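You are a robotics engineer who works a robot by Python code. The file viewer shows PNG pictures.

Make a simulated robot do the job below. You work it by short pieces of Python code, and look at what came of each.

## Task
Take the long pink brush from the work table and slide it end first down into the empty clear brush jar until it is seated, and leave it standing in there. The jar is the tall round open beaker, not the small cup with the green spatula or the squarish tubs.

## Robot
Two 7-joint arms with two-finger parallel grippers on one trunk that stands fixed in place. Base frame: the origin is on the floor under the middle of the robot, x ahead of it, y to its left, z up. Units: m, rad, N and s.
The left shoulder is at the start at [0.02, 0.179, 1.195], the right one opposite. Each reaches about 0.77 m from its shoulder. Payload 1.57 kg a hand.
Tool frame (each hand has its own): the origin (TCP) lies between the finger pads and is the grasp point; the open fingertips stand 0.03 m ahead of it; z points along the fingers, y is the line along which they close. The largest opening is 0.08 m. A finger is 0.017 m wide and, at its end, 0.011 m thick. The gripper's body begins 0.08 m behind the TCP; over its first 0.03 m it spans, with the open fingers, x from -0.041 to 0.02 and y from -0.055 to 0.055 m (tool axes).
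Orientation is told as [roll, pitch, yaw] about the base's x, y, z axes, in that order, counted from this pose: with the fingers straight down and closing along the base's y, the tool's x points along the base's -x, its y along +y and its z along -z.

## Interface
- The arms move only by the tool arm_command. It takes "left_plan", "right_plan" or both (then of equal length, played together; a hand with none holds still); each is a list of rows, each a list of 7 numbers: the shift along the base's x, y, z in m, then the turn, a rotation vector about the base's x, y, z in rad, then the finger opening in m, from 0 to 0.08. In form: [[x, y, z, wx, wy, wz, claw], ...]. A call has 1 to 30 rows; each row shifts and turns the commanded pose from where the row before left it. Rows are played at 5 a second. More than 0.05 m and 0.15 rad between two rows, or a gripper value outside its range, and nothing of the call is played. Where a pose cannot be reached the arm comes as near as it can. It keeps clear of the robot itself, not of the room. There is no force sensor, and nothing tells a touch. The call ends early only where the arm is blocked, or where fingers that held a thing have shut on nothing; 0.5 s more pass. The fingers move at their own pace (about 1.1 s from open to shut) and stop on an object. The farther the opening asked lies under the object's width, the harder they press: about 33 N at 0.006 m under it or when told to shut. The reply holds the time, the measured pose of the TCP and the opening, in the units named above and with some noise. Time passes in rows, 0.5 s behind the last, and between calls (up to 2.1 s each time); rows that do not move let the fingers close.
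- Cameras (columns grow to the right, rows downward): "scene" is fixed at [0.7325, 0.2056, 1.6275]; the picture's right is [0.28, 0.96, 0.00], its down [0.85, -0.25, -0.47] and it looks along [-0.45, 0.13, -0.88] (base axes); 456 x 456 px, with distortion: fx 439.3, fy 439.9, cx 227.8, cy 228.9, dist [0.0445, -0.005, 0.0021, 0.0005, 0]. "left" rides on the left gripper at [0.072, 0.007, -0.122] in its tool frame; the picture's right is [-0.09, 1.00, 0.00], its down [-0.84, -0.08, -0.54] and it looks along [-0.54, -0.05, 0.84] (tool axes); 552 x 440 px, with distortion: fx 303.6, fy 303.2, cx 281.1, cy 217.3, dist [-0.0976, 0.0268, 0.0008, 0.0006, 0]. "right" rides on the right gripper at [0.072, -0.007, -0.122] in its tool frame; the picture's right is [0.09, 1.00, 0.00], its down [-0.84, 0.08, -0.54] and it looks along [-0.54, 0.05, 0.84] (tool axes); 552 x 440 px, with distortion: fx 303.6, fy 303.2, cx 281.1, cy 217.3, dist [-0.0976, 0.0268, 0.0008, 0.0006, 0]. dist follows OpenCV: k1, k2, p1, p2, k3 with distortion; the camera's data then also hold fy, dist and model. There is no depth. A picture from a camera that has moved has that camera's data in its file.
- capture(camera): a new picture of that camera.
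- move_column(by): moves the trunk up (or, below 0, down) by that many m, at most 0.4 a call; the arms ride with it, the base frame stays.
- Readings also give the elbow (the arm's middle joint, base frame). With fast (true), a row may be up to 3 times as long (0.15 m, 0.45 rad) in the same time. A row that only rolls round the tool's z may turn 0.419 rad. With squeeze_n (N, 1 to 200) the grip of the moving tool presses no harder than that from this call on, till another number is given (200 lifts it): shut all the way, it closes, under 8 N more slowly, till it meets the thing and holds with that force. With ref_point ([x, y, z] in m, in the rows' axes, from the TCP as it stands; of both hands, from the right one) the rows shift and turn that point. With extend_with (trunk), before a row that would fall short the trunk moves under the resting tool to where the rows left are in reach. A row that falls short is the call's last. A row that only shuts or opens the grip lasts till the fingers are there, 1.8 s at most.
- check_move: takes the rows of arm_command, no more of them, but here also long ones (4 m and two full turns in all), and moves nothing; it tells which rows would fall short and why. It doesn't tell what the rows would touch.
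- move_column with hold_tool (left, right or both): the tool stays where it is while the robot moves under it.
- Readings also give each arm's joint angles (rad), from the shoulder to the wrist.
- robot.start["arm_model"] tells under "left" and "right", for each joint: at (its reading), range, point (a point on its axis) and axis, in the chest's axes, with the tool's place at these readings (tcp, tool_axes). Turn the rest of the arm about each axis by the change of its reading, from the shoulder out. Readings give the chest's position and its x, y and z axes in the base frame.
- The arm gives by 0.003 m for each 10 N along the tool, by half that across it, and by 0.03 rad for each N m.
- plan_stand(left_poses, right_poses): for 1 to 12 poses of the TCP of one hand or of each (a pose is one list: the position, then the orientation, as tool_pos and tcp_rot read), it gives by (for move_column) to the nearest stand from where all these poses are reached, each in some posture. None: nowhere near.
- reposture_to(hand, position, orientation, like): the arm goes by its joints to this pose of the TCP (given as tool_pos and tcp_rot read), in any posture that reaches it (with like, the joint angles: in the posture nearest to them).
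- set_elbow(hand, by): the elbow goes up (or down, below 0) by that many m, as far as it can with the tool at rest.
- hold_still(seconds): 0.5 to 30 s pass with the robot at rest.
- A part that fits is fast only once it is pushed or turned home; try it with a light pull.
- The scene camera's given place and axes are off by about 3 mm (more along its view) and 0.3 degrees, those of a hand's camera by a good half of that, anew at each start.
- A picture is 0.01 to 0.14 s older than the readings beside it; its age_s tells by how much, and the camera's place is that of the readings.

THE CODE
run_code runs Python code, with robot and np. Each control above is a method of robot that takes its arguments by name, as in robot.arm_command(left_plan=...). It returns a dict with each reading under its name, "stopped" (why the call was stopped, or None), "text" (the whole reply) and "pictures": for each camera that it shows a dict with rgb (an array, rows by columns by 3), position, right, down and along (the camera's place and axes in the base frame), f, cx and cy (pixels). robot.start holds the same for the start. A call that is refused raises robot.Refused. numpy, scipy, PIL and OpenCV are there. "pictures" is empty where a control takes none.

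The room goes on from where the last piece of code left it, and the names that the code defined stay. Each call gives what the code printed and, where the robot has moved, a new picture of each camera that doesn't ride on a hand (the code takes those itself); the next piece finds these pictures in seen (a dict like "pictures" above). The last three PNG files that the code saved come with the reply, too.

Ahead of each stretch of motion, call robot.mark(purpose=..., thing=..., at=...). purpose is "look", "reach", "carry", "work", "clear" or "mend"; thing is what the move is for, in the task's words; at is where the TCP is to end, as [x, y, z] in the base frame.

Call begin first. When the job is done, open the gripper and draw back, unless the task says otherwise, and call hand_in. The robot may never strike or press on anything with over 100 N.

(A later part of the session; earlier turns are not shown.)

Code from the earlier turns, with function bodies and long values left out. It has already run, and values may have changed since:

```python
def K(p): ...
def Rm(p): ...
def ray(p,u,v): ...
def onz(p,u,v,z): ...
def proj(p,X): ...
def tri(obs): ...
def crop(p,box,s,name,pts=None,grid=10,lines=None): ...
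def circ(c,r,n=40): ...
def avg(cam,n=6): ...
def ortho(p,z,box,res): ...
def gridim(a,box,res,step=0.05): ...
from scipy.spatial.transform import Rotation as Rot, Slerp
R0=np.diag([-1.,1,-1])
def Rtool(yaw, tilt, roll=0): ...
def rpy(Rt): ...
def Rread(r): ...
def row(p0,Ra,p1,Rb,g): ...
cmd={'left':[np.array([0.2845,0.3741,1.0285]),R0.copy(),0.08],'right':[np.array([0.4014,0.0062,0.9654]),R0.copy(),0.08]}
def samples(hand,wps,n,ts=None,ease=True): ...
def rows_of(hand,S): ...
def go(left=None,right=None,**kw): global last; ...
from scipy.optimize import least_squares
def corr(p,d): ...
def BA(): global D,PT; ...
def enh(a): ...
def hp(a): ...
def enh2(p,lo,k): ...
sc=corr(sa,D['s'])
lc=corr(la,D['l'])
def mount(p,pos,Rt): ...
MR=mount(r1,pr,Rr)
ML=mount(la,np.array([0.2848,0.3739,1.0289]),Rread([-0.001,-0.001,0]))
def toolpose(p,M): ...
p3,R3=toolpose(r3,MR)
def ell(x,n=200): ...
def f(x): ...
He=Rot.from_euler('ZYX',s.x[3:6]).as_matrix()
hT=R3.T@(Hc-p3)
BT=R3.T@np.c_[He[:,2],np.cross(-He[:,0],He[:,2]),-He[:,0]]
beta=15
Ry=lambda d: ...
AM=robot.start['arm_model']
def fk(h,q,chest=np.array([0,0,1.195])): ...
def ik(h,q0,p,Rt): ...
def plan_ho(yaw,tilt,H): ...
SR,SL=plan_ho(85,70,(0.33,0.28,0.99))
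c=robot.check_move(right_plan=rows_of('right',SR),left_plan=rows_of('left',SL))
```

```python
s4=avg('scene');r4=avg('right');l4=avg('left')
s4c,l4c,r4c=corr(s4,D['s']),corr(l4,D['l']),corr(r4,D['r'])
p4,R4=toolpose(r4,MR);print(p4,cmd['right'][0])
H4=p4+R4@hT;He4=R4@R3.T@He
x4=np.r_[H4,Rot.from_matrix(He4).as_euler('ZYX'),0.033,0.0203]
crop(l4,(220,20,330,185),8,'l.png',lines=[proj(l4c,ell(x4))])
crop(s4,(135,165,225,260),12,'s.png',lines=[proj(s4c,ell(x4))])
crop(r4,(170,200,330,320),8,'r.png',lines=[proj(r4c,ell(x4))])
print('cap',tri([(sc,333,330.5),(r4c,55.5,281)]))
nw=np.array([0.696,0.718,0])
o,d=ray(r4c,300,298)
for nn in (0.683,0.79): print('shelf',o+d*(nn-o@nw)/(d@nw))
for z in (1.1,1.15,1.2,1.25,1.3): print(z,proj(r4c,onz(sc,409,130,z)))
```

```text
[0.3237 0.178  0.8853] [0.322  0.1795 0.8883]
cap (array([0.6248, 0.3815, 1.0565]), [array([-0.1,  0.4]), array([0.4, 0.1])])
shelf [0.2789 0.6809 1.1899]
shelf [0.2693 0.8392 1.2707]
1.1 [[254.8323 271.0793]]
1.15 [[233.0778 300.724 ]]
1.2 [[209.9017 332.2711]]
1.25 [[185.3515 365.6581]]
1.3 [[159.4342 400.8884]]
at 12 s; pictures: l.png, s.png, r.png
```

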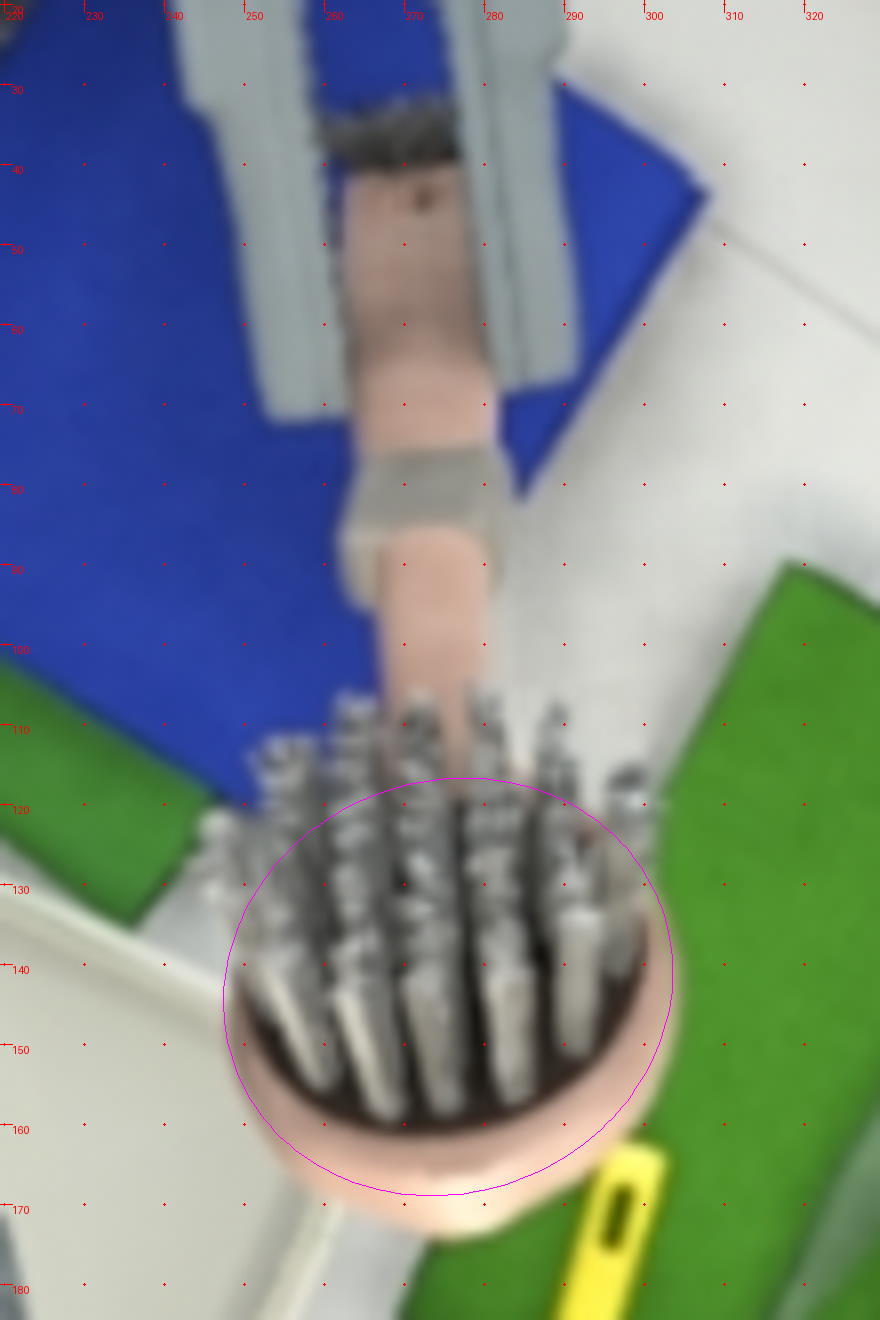

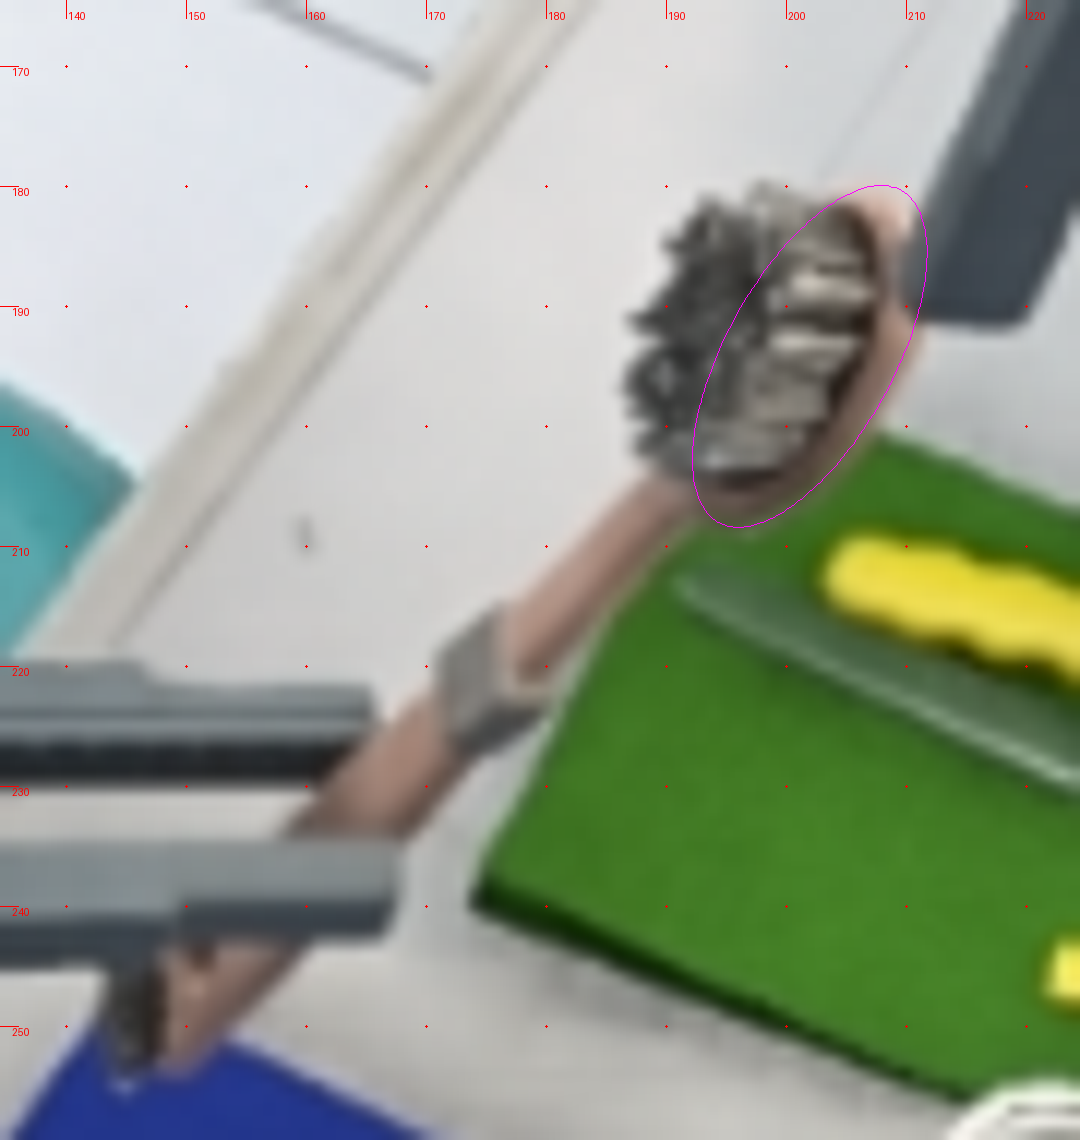

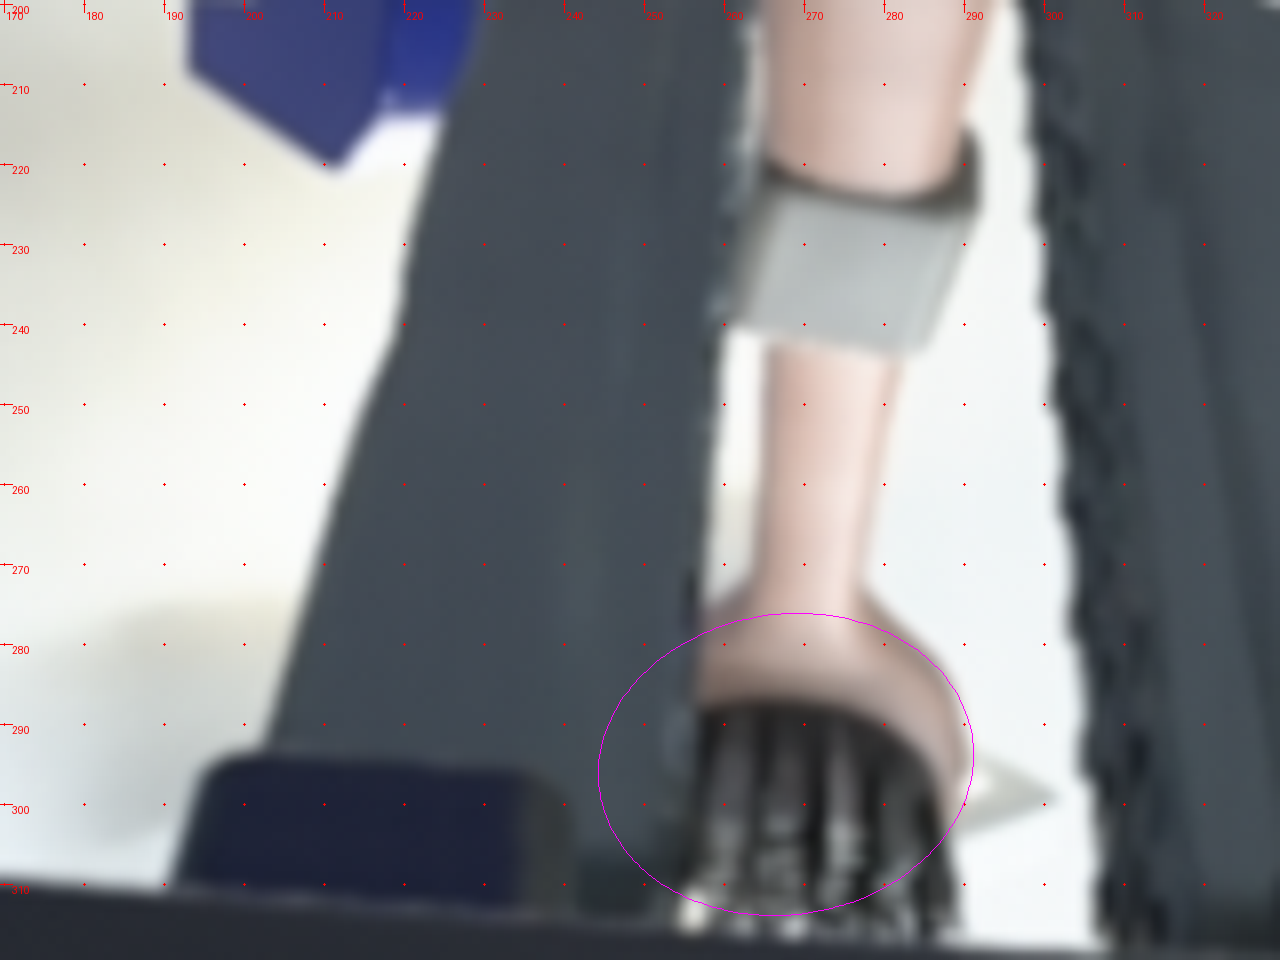

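```python
pl4,Rl4=toolpose(l4,ML);print('head in left tool',Rl4.T@(H4-pl4),pl4-cmd['left'][0])
RLg=cmd['left'][1]
dl=Rl4.T@(H4-pl4)-np.array([0.001,-0.0005,0.014])
pLg=cmd['left'][0]+Rl4@dl
SL=samples('left',[(pLg,RLg,0.056)],7)
robot.mark(purpose='reach',thing='long pink brush',at=[float(x) for x in pLg])
go(left=SL+[(pLg,RLg,0.056),(pLg,RLg,0.0)])
s5=avg('scene');r5=avg('right');l5=avg('left')
crop(r5,(120,0,440,330),3,'r.png',grid=20);crop(l5,(130,0,430,330),3,'l.png',grid=20);crop(s5,(120,110,280,270),7,'s.png',grid=20)
```

```text
head in left tool [ 0.0018 -0.0023  0.092 ] [-0.0012  0.0021 -0.0001]
time: 14.9
left_tool_pos: [0.333, 0.2809, 0.9984]
left_tcp_rot: [-0.018, 0.318, 1.444]
left_opening: 0.0387
left_joint angles: [0.784, 1.344, -0.661, 1.967, 1.756, -1.606, 2.012]
left_elbow: [0.0924, 0.4578, 1.1541]
right_tool_pos: [0.324, 0.1766, 0.8852]
right_tcp_rot: [-0.014, -1.218, 1.499]
right_opening: 0.0168
right_joint angles: [1.093, 0.394, -1.838, 1.737, -2.74, 0.021, -2.515]
right_elbow: [0.2681, -0.2664, 1.0594]
left joints allow a turn about the tool's z of: [4.887, -0.873]
trunk travel left (down, up): [-0.248, 0.322]
chest position: [-0.0003, 0.0011, 1.1954]
chest axes: [[1.0, 0.0, 0.0], [0.0, 1.0, 0.0], [0.0, 0.0, 1.0]]
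stopped None
left err [ 0.0007 -0.0012 -0.0014] [-0.0007 -0.001   0.0049]
right err [ 0.002  -0.0029 -0.0031] [-0.0041 -0.0045  0.0023]
at 15 s; pictures: scene, r.png, l.png, s.png
```

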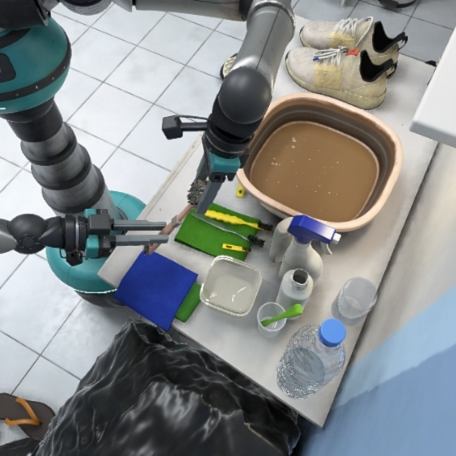

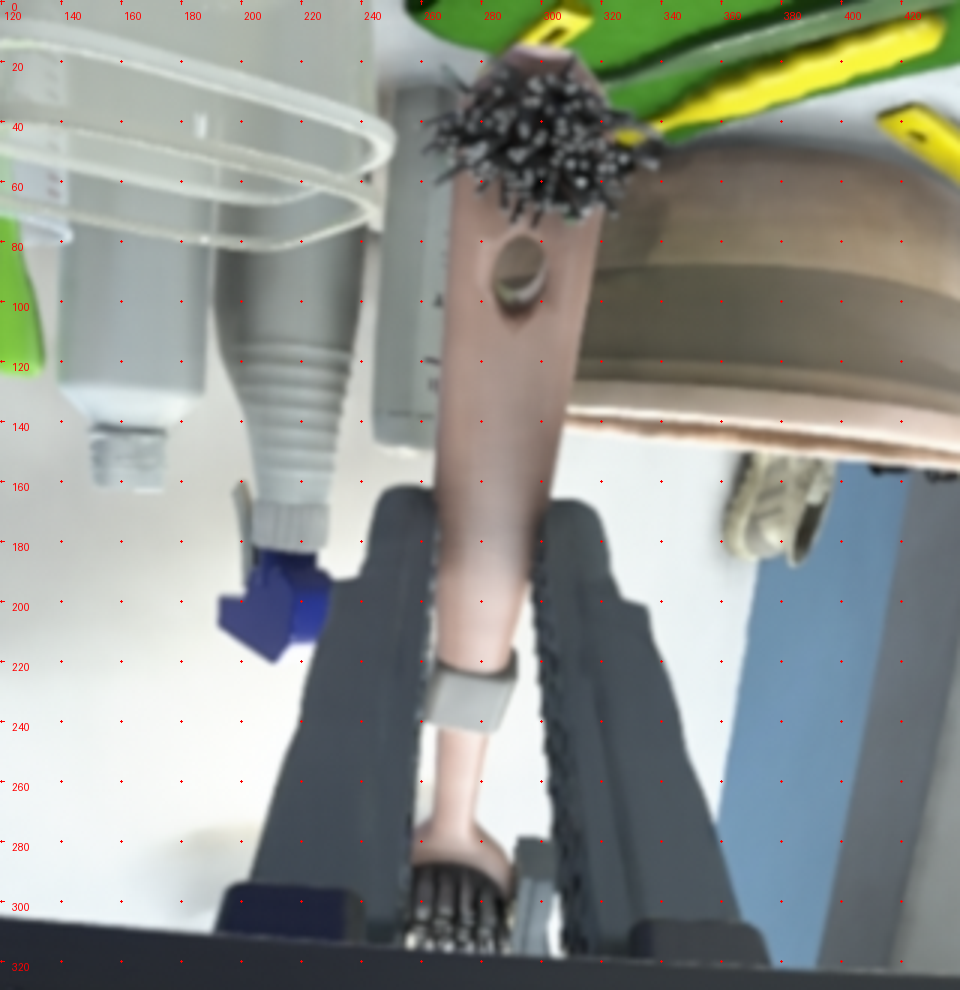

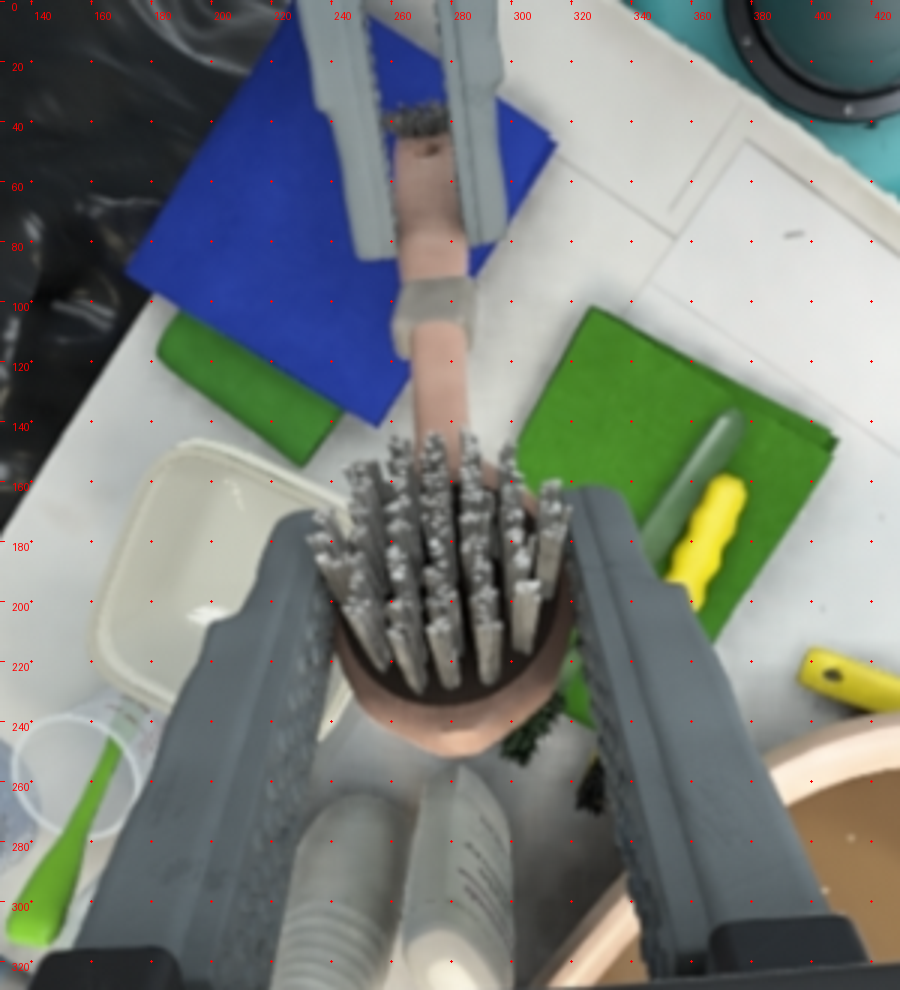

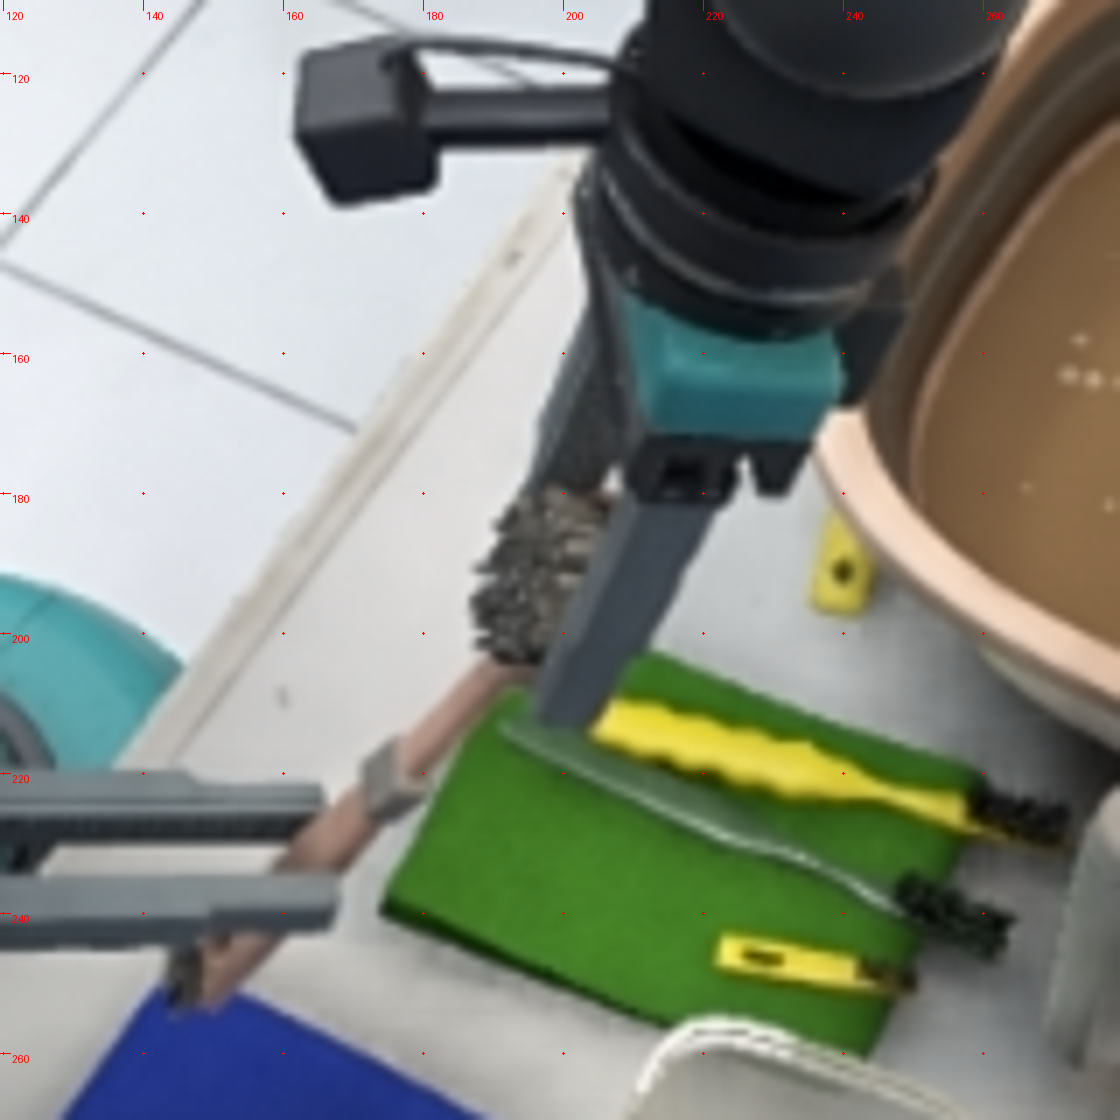

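```python
zt=0.722
rim_pts=[(343,287),(346,281.5),(351,277.7),(357,276.5),(363,277.3),(369,280.3),(374,286),(376.5,292),(376.7,298),(375,302.5)]
bot_pts=[(331.5,303),(330.8,308),(332,314),(335,318),(345,325),(350,325.5),(356,324),(360,321)]
def fj(x):
    r=[]
    for pts,z,rad in((rim_pts,x[2],x[3]),(bot_pts,zt,x[4])):
        r+=[np.linalg.norm(onz(sc,u,v,z)[:2]-x[:2])-rad for u,v in pts]
    return np.array(r)*1000
sj=least_squares(fj,[0.53,0.53,0.82,0.033,0.031]);print(sj.x,np.std(sj.fun))
J=sj.x
crop(l4,(170,260,270,345),10,'l.png',lines=[proj(l4c,circ([J[0],J[1],zt],J[4])),proj(l4c,circ(J[:3],J[3]))])
print('nozzle',tri([(sc,338,237),(lc,404,315)]))
tipT=np.array([0.001,0,0.014])+0.216*np.array([np.sin(np.radians(16)),0,np.cos(np.radians(16))])
def Rlean(az,lam,yaw):  # head leans toward azimuth az by lam
    ax=np.array([-np.sin(np.radians(az)),np.cos(np.radians(az)),0]);return Rot.from_rotvec(ax*np.radians(lam)).as_matrix()@Rtool(yaw,16)
def seg(P,a,b,r):
    a=np.array(a);b=np.array(b);t=np.clip((P-a)@(b-a)/((b-a)@(b-a)),0,1);return np.linalg.norm(P-a-t[:,None]*(b-a),axis=1)-r
def clear(p,Rt,q,g=0.04):
    Hd=np.array([0.001,0,0.014]);pts=[];rad=[]
    for s_ in np.linspace(0,1,12):pts.append(Hd+(tipT-Hd)*s_);rad.append(0.012)
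    pts+=[Hd+[0.012,0,0],tipT+[0.008,0,-0.01]];rad+=[0.027,0.015]
    for s_ in(-1,1):
        for z in np.linspace(-0.08,0.025,6):pts.append([0,s_*(g/2+0.008),z]);rad.append(0.013)
        for z in(-0.095,-0.125):pts.append([0,s_*0.035,z]);rad.append(0.027)
    pts+=[[-0.025,0,-0.1],[0.078,0.007,-0.132],[0,0,-0.16],[0,0,-0.21]];rad+=[0.028,0.022,0.045,0.05]
    P=p+np.array(pts)@Rt.T;J_=fk('left',q)[2]
    P=np.vstack([P,np.linspace(J_[3],J_[5],8)]);rad=np.r_[rad,[0.05]*8]
    tw=np.array([-0.718,0.696,0])
    d={'spray':seg(P,[0.405,0.42,0.95],[0.46,0.48,0.95],0.018),'sbody':seg(P,[0.435,0.45,0.72],[0.435,0.45,0.84],0.04),'trig':seg(P,[0.455,0.475,0.9],[0.43,0.445,0.92],0.018),
    'white':seg(P,[0.487,0.414,0.72],[0.487,0.414,0.87],0.028),'spat':seg(P,[0.52,0.35,0.75],[0.531,0.402,0.845],0.012),
    'water':np.minimum(seg(P,[0.625,0.383,0.72],[0.625,0.383,0.97],0.05),seg(P,[0.625,0.383,0.97],[0.625,0.383,1.045],0.022)),
    'wall':0.792-P@nw,'shelf':np.linalg.norm(np.maximum(0,np.c_[0.683-P@nw,0.045-P@tw,np.abs(P[:,2]-1.2)-0.02]),axis=1)}
    return {k:float((v-rad).min()) for k,v in d.items()}
def report(S,q=None):
    q=np.array(last['left_joint angles']) if q is None else q
    for p_,R_,g in S:
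        q,e=ik('left',q,p_,R_);c=clear(p_,R_,q,max(g,0.04));k=sorted(c,key=c.get)[:3]
        print((p_+R_@tipT).round(3),[(i,round(c[i],3)) for i in k],round(e,2),q.round(2))
    return q
def wp(tip,Rt,g=0): return (np.array(tip)-Rt@tipT,Rt,g)
Rin=Rlean(-105,11,52)
wps=[wp([0.40,0.26,0.865],Rlean(-270,8,70)),wp([0.505,0.37,0.93],Rlean(-110,8,58)),wp([0.528,0.46,0.925],Rin),wp([J[0],J[1]-0.012,0.855],Rin)]
SLc=samples('left',wps,24)
q=report(SLc)
print(robot.check_move(left_plan=rows_of('left',SLc))['text'])
report([wp([J[0],J[1]+0.005,0.78],Rin),wp([J[0],J[1]+0.012,0.727],Rlean(-95,14,52)),wp([J[0]-0.001,J[1]+0.014,0.727],Rlean(-85,20,52),0.056)],q)
```

```text
[0.5276 0.531  0.8242 0.0323 0.0344] 0.4973440728691929
nozzle (array([0.4611, 0.4814, 0.9589]), [array([-0.4,  0.2]), array([0.8, 0.2])])
[0.323 0.162 0.81 ] [('spray', 0.127), ('shelf', 0.158), ('trig', 0.166)] 0.0 [ 0.82  1.31 -0.66  1.97  1.73 -1.66  2.03]
[0.328 0.171 0.814] [('spray', 0.127), ('shelf', 0.164), ('trig', 0.166)] 0.0 [ 0.87  1.28 -0.67  1.97  1.69 -1.71  2.04]
[0.335 0.182 0.818] [('spray', 0.128), ('trig', 0.168), ('shelf', 0.172)] 0.0 [ 0.92  1.24 -0.67  1.97  1.65 -1.78  2.06]
[0.344 0.194 0.824] [('spray', 0.13), ('trig', 0.169), ('shelf', 0.178)] 0.0 [ 0.99  1.2  -0.69  1.97  1.6  -1.85  2.06]
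[0.355 0.208 0.832] [('spray', 0.132), ('trig', 0.172), ('white', 0.182)] 0.0 [ 1.06  1.15 -0.71  1.95  1.56 -1.93  2.06]
[0.367 0.224 0.841] [('spray', 0.132), ('trig', 0.17), ('white', 0.171)] 0.0 [ 1.13  1.09 -0.73  1.93  1.5  -2.    2.04]
[0.381 0.239 0.851] [('spray', 0.126), ('white', 0.157), ('trig', 0.162)] 0.0 [ 1.27  1.08 -0.87  1.9   1.48 -2.01  2.01]
[0.395 0.255 0.862] [('spray', 0.119), ('white', 0.14), ('sbody', 0.148)] 0.0 [ 1.42  1.05 -1.01  1.86  1.47 -2.01  1.97]
[0.412 0.272 0.874] [('spray', 0.11), ('white', 0.121), ('sbody', 0.131)] 0.0 [ 1.54  1.02 -1.13  1.8   1.44 -2.01  1.91]
[0.433 0.292 0.889] [('white', 0.095), ('spray', 0.099), ('sbody', 0.114)] 0.0 [ 1.64  0.97 -1.23  1.72  1.4  -2.01  1.82]
[0.457 0.314 0.905] [('white', 0.07), ('spray', 0.089), ('sbody', 0.1)] 0.0 [ 1.71  0.92 -1.29  1.62  1.35 -2.01  1.72]
[0.479 0.336 0.918] [('white', 0.052), ('spray', 0.083), ('spat', 0.088)] 0.0 [ 1.75  0.87 -1.32  1.52  1.28 -2.    1.6 ]
[0.497 0.357 0.928] [('white', 0.042), ('water', 0.069), ('spat', 0.076)] 0.0 [ 1.77  0.84 -1.35  1.43  1.23 -1.98  1.48]
[0.508 0.377 0.93 ] [('white', 0.034), ('water', 0.055), ('spat', 0.068)] 0.0 [ 1.78  0.83 -1.37  1.37  1.19 -1.95  1.39]
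[0.517 0.402 0.93 ] [('white', 0.028), ('water', 0.048), ('spat', 0.062)] 0.0 [ 1.79  0.84 -1.38  1.31  1.16 -1.91  1.28]
[0.524 0.43  0.929] [('white', 0.028), ('water', 0.048), ('spray', 0.051)] 0.0 [ 1.79  0.86 -1.4   1.25  1.13 -1.86  1.18]
[0.528 0.453 0.926] [('white', 0.033), ('spray', 0.04), ('trig', 0.047)] 0.0 [ 1.79  0.87 -1.41  1.2   1.12 -1.82  1.1 ]
[0.528 0.469 0.922] [('spray', 0.035), ('white', 0.038), ('trig', 0.04)] 0.0 [ 1.78  0.89 -1.41  1.17  1.11 -1.79  1.06]
[0.528 0.482 0.913] [('trig', 0.036), ('spray', 0.036), ('white', 0.04)] 0.0 [ 1.77  0.91 -1.42  1.15  1.1  -1.76  1.03]
[0.528 0.493 0.901] [('trig', 0.034), ('spray', 0.036), ('white', 0.043)] 0.0 [ 1.74  0.93 -1.42  1.15  1.1  -1.72  1.02]
[0.528 0.503 0.887] [('trig', 0.036), ('spray', 0.036), ('white', 0.046)] 0.0 [ 1.72  0.95 -1.43  1.14  1.1  -1.69  1.01]
[0.528 0.51  0.874] [('spray', 0.036), ('trig', 0.041), ('wall', 0.047)] 0.0 [ 1.69  0.96 -1.43  1.14  1.1  -1.65  1.  ]
[0.528 0.515 0.863] [('spray', 0.036), ('wall', 0.043), ('shelf', 0.044)] 0.0 [ 1.67  0.97 -1.43  1.14  1.1  -1.62  1.  ]
[0.528 0.519 0.855] [('spray', 0.036), ('wall', 0.04), ('shelf', 0.041)] 0.0 [ 1.66  0.98 -1.44  1.14  1.1  -1.6   1.  ]
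every row is in reach
[0.528 0.536 0.78 ] [('spray', 0.018), ('wall', 0.028), ('trig', 0.046)] 0.0 [ 1.51  1.01 -1.47  1.12  1.09 -1.42  1.03]
[0.528 0.543 0.727] [('spray', 0.011), ('wall', 0.023), ('trig', 0.024)] 0.0 [ 1.41  0.94 -1.51  1.06  1.03 -1.34  1.1 ]
[0.527 0.545 0.727] [('spray', 0.013), ('water', 0.014), ('wall', 0.022)] 0.0 [ 1.41  0.82 -1.57  1.01  0.95 -1.4   1.16]
at 15 s; pictures: scene, l.png
```

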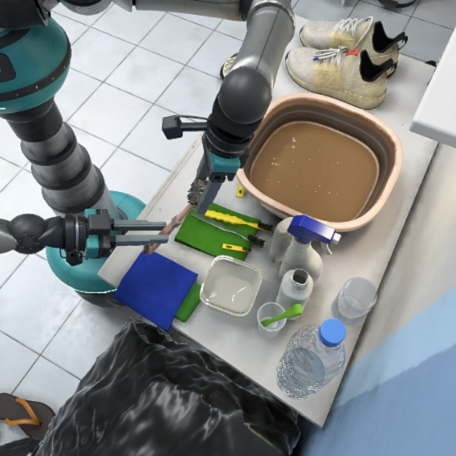

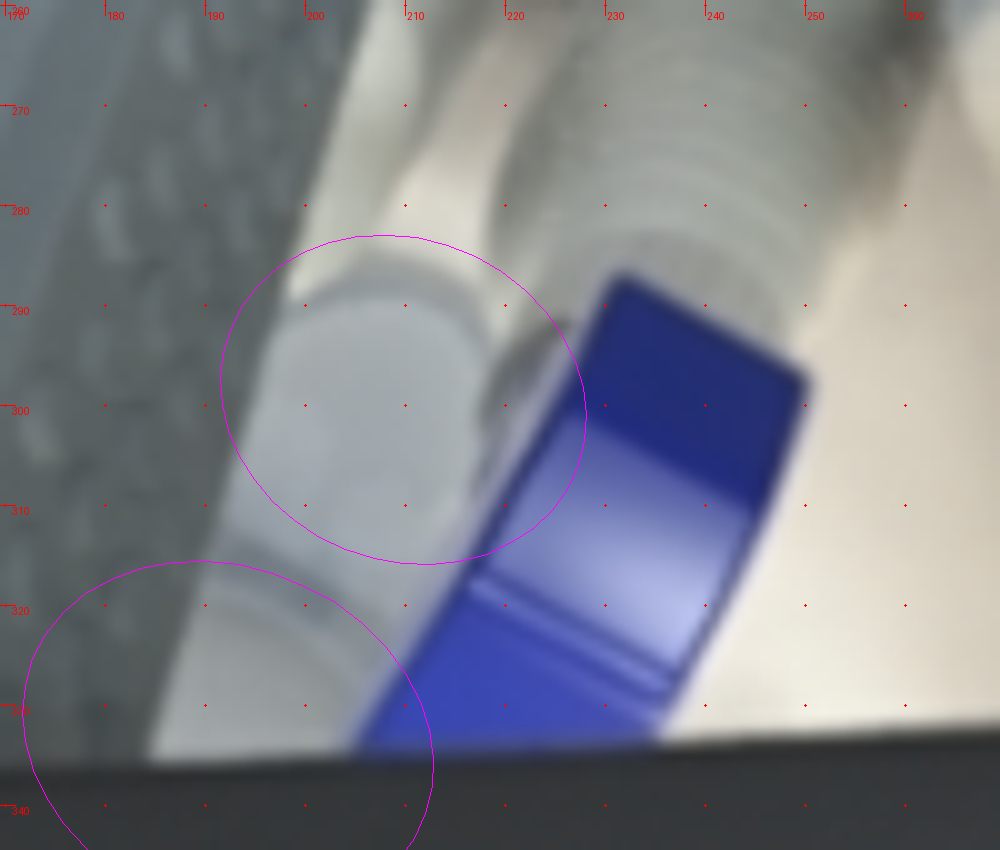

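```python
res=[]
for yaw in (35,45,55,65,75):
  for az in (-100,-90,-80,-70,-60):
    for lam,off in ((14,0.002),(17,0.008),(20,0.013)):
        dv=np.array([np.cos(np.radians(az)),np.sin(np.radians(az)),0])
        p_,R_,g=wp(np.array([J[0],J[1],0.727])-off*dv,Rlean(az,lam,yaw),0.054)
        q_,e=ik('left',q,p_,R_);c=clear(p_,R_,q_,0.054);c.pop('wall')
        res.append((round(min(c.values()),3),yaw,az,lam,min(c,key=c.get),round(e,2),round(q_[3],2)))
for r in sorted(res,reverse=True)[:14]:print(r)
```

```text
(0.025, 35, -80, 17, 'water', np.float64(0.0), np.float64(0.96))
(0.024, 35, -70, 14, 'water', np.float64(0.01), np.float64(0.74))
(0.024, 35, -80, 14, 'spray', np.float64(0.01), np.float64(0.94))
(0.023, 45, -80, 14, 'spray', np.float64(0.0), np.float64(0.9))
(0.019, 55, -80, 14, 'spray', np.float64(0.0), np.float64(0.85))
(0.019, 45, -80, 17, 'water', np.float64(0.0), np.float64(0.93))
(0.019, 35, -80, 20, 'water', np.float64(0.0), np.float64(0.98))
(0.018, 45, -70, 14, 'water', np.float64(0.01), np.float64(0.7))
(0.018, 35, -60, 14, 'water', np.float64(0.05), np.float64(0.42))
(0.016, 35, -90, 17, 'spray', np.float64(0.0), np.float64(1.13))
(0.016, 35, -90, 14, 'spray', np.float64(0.0), np.float64(1.08))
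(0.015, 65, -80, 14, 'spray', np.float64(0.01), np.float64(0.77))
(0.015, 35, -70, 17, 'water', np.float64(0.01), np.float64(0.75))
(0.014, 35, -90, 20, 'spray', np.float64(0.0), np.float64(1.16))
at 15 s; pictures: none, as the robot has not moved
```

```python
pRr,RRr,_=cmd['right']
back=pRr-0.085*RRr[:,2]+np.array([0.005,0,0])
SR=[(pRr,RRr,0.045)]
cmd['right'][2]=0.045
SR+=samples('right',[(back,RRr,0.06)],6)
c=robot.check_move(right_plan=rows_of('right',SR));print(c['text'])
if 'every row' in c['text']:
    robot.mark(purpose='clear',thing='long pink brush',at=[float(x) for x in back])
    go(right=SR)
    s6=avg('scene');r6=avg('right');l6=avg('left')
    pl6,Rl6=toolpose(l6,ML);T6=pl6+Rl6@tipT
    crop(r6,(200,0,400,260),4,'r.png',grid=20,pts=proj(corr(r6,D['r']),T6));crop(l6,(130,0,430,330),3,'l.png',grid=20,pts=proj(corr(l6,D['l']),T6));crop(s6,(120,160,240,270),9,'s.png',pts=proj(sc,T6))
```

```text
every row is in reach
time: 17.2
left_tool_pos: [0.3329, 0.2809, 0.9983]
left_tcp_rot: [-0.018, 0.318, 1.444]
left_opening: 0.0387
left_joint angles: [0.784, 1.342, -0.663, 1.967, 1.756, -1.606, 2.014]
left_elbow: [0.0924, 0.4578, 1.1541]
right_tool_pos: [0.32, 0.0982, 0.9149]
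right_tcp_rot: [0.01, -1.218, 1.472]
right_opening: 0.0582
right_joint angles: [1.23, 0.66, -1.932, 1.955, -2.721, -0.058, -2.498]
right_elbow: [0.2494, -0.3373, 1.1044]
right joints allow a turn about the tool's z of: [6.283, -0.524]
trunk travel left (down, up): [-0.248, 0.322]
chest position: [-0.0003, 0.0011, 1.1954]
chest axes: [[1.0, 0.0, 0.0], [0.0, 1.0, 0.0], [0.0, 0.0, 1.0]]
stopped None
left err [ 0.0006 -0.0012 -0.0015] [-0.0007 -0.001   0.0049]
right err [-0.     -0.0018 -0.0025] [-0.0034  0.0038 -0.0021]
at 17 s; pictures: scene, r.png, l.png, s.png
```

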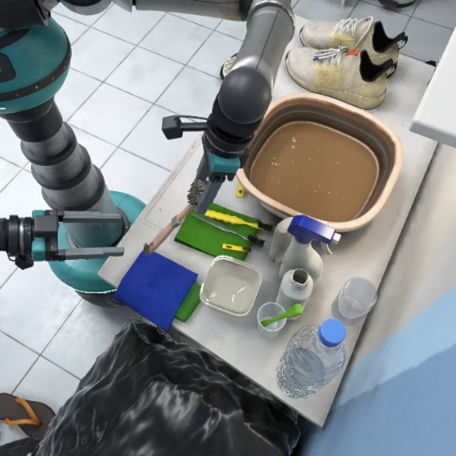

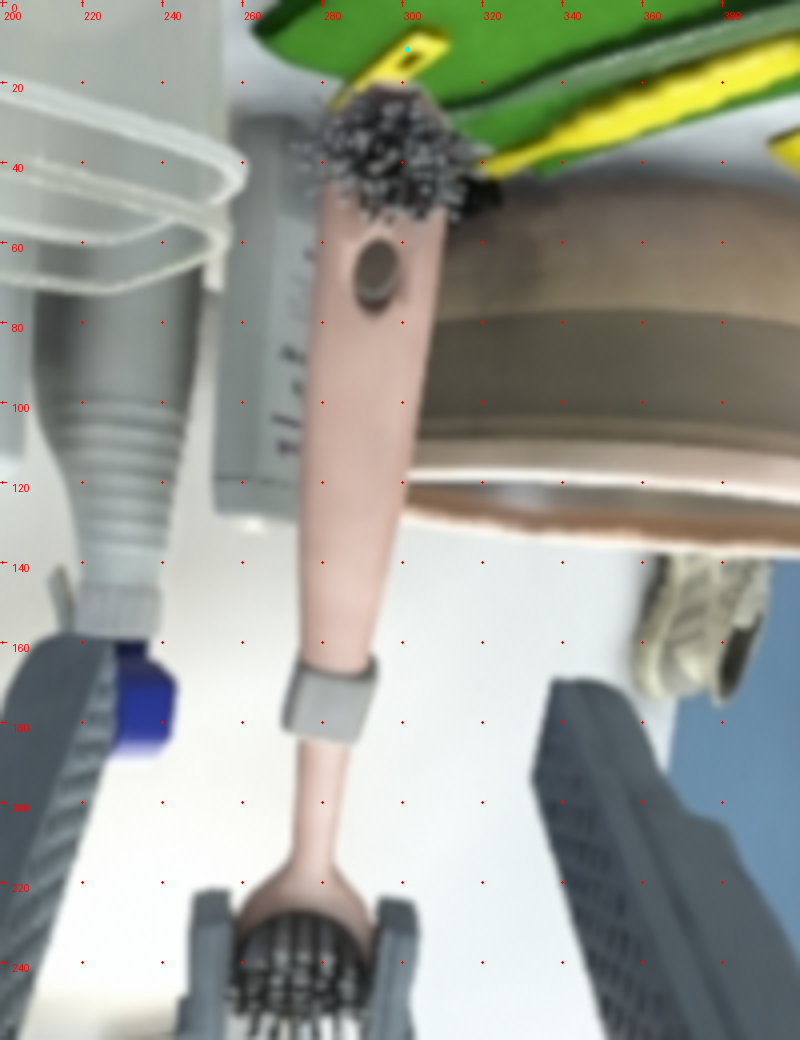

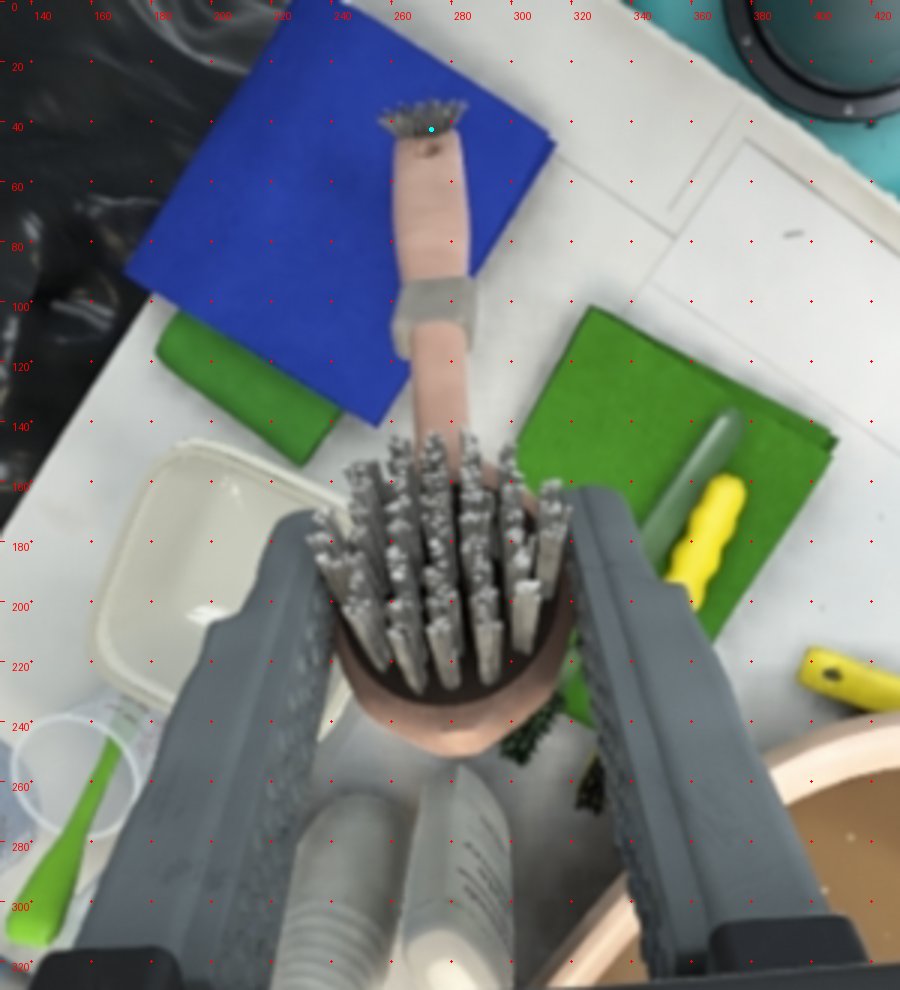

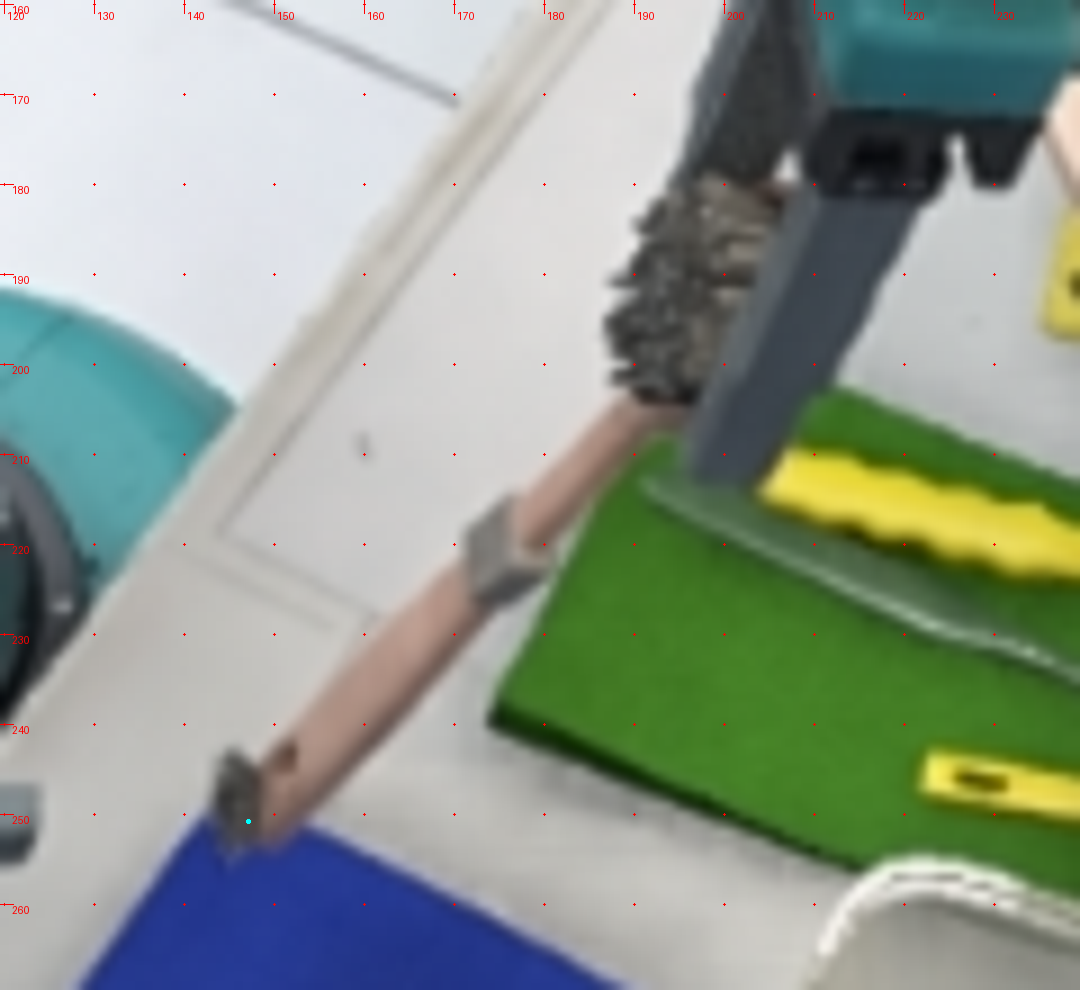

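```python
X,e=tri([(corr(r6,D['r']),297.5,20),(sc,148.3,252.3)]);print(X,e,Rl6.T@(X-pl6),tipT,proj(corr(l6,D['l']),X))
Xh,e=tri([(corr(r6,D['r']),293.5,68),(sc,151.3,243.7),(corr(l6,D['l']),273,49.5)]);print(Rl6.T@(Xh-pl6),e)
tipT=Rl6.T@(X-pl6)
bdeg=np.degrees(np.arctan2(tipT[0]-0.0,tipT[2]-0.014));print(bdeg)
def Rlean(az,lam,yaw):
    ax=np.array([-np.sin(np.radians(az)),np.cos(np.radians(az)),0]);return Rot.from_rotvec(ax*np.radians(lam)).as_matrix()@Rtool(yaw,bdeg)
Rin=Rlean(-85,11,39)
wps=[wp([0.41,0.27,0.87],Rlean(90,4,64)),wp([0.515,0.375,0.935],Rlean(-105,10,47)),wp([0.535,0.46,0.925],Rlean(-90,11,40)),wp([J[0]+0.003,J[1]-0.010,0.852],Rin)]
SLc=samples('left',wps,24)
q=report(SLc[1::2])
c=robot.check_move(left_plan=rows_of('left',SLc));print(c['text'])
```

```text
[0.3228 0.1595 0.8102] [array([-2.5, -1.8]), array([-0. , -0.9])] [ 0.059  -0.0034  0.2179] [0.0605 0.     0.2216] [[270.1928  44.8216]]
[ 0.0568 -0.0009  0.1891] [array([ 0.6, -0.3]), array([ 0.4, -0.2]), array([-0.7, -0.8])]
16.14097097900196
[0.331 0.174 0.815] [('spray', 0.127), ('shelf', 0.166), ('trig', 0.166)] 0.0 [ 0.87  1.29 -0.67  1.98  1.69 -1.71  2.04]
[0.345 0.197 0.823] [('spray', 0.13), ('trig', 0.169), ('shelf', 0.182)] 0.0 [ 0.98  1.2  -0.7   1.98  1.59 -1.85  2.05]
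[0.366 0.226 0.838] [('spray', 0.132), ('trig', 0.169), ('white', 0.17)] 0.0 [ 1.12  1.1  -0.75  1.96  1.49 -1.99  2.02]
[0.394 0.256 0.858] [('spray', 0.121), ('white', 0.141), ('sbody', 0.147)] 0.01 [ 1.39  1.05 -1.01  1.9   1.44 -2.01  1.94]
[0.43  0.287 0.885] [('white', 0.1), ('spray', 0.104), ('sbody', 0.117)] 0.0 [ 1.61  0.97 -1.21  1.79  1.38 -2.01  1.79]
[0.479 0.334 0.918] [('white', 0.054), ('spray', 0.085), ('spat', 0.089)] 0.0 [ 1.7   0.88 -1.28  1.6   1.24 -2.01  1.5 ]
[0.516 0.376 0.935] [('white', 0.041), ('water', 0.048), ('spat', 0.071)] 0.0 [ 1.76  0.83 -1.33  1.4   1.16 -1.94  1.22]
[0.532 0.424 0.931] [('white', 0.034), ('water', 0.039), ('spray', 0.058)] 0.0 [ 1.77  0.82 -1.36  1.19  1.12 -1.84  0.95]
[0.535 0.466 0.923] [('spray', 0.04), ('white', 0.04), ('trig', 0.046)] 0.0 [ 1.77  0.82 -1.38  1.04  1.1  -1.77  0.77]
[0.533 0.493 0.9  ] [('trig', 0.038), ('spray', 0.043), ('white', 0.045)] 0.0 [ 1.73  0.86 -1.39  0.99  1.1  -1.7   0.71]
[0.531 0.511 0.873] [('wall', 0.043), ('spray', 0.043), ('trig', 0.044)] 0.0 [ 1.68  0.88 -1.39  0.97  1.1  -1.63  0.68]
[0.531 0.521 0.852] [('wall', 0.037), ('shelf', 0.042), ('spray', 0.045)] 0.0 [ 1.64  0.9  -1.4   0.96  1.1  -1.58  0.67]
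every row is in reach
at 17 s; pictures: scene
```

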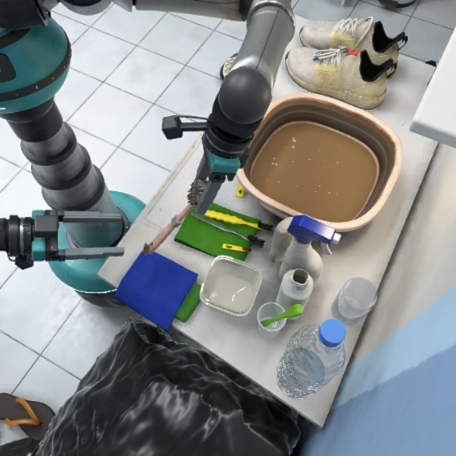

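```python
robot.mark(purpose='carry',thing='long pink brush',at=[float(x) for x in SLc[-1][0]])
go(left=SLc)
s7=avg('scene');r7=avg('right');l7=avg('left');l7c=corr(l7,D['l'])
pl7,Rl7=toolpose(l7,ML);T7=pl7+Rl7@tipT;print(T7)
crop(l7,(0,0,552,440),2,'r.png',grid=50)
crop(l7,(215,0,335,110),9,'l.png',pts=proj(l7c,T7),lines=[proj(l7c,circ([J[0],J[1],zt],J[4])),proj(l7c,circ(J[:3],J[3]))])
crop(s7,(300,200,410,335),8,'s.png',pts=proj(sc,T7))
```

```text
time: 22.4
left_tool_pos: [0.5286, 0.4787, 1.0733]
left_tcp_rot: [0.17, -0.39, 0.623]
left_opening: 0.0387
left_joint angles: [1.721, 0.913, -1.576, 0.976, 1.206, -1.522, 0.7]
left_elbow: [0.2172, 0.392, 1.2225]
right_tool_pos: [0.32, 0.0985, 0.9148]
right_tcp_rot: [0.01, -1.218, 1.474]
right_opening: 0.0582
right_joint angles: [1.23, 0.658, -1.932, 1.953, -2.723, -0.058, -2.498]
right_elbow: [0.2503, -0.336, 1.1028]
left joints allow a turn about the tool's z of: [3.665, -2.269]
trunk travel left (down, up): [-0.248, 0.322]
chest position: [-0.0003, 0.0012, 1.1957]
chest axes: [[1.0, 0.0, 0.0], [0.0, 1.0, -0.0001], [0.0, 0.0001, 1.0]]
stopped None
left err [-0.0006  0.0005 -0.0004] [ 0.0019 -0.005  -0.0019]
right err [-0.     -0.0015 -0.0026] [-0.0034  0.0038 -0.0001]
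[0.5321 0.5243 0.8522]
at 22 s; pictures: scene, r.png, l.png, s.png
```

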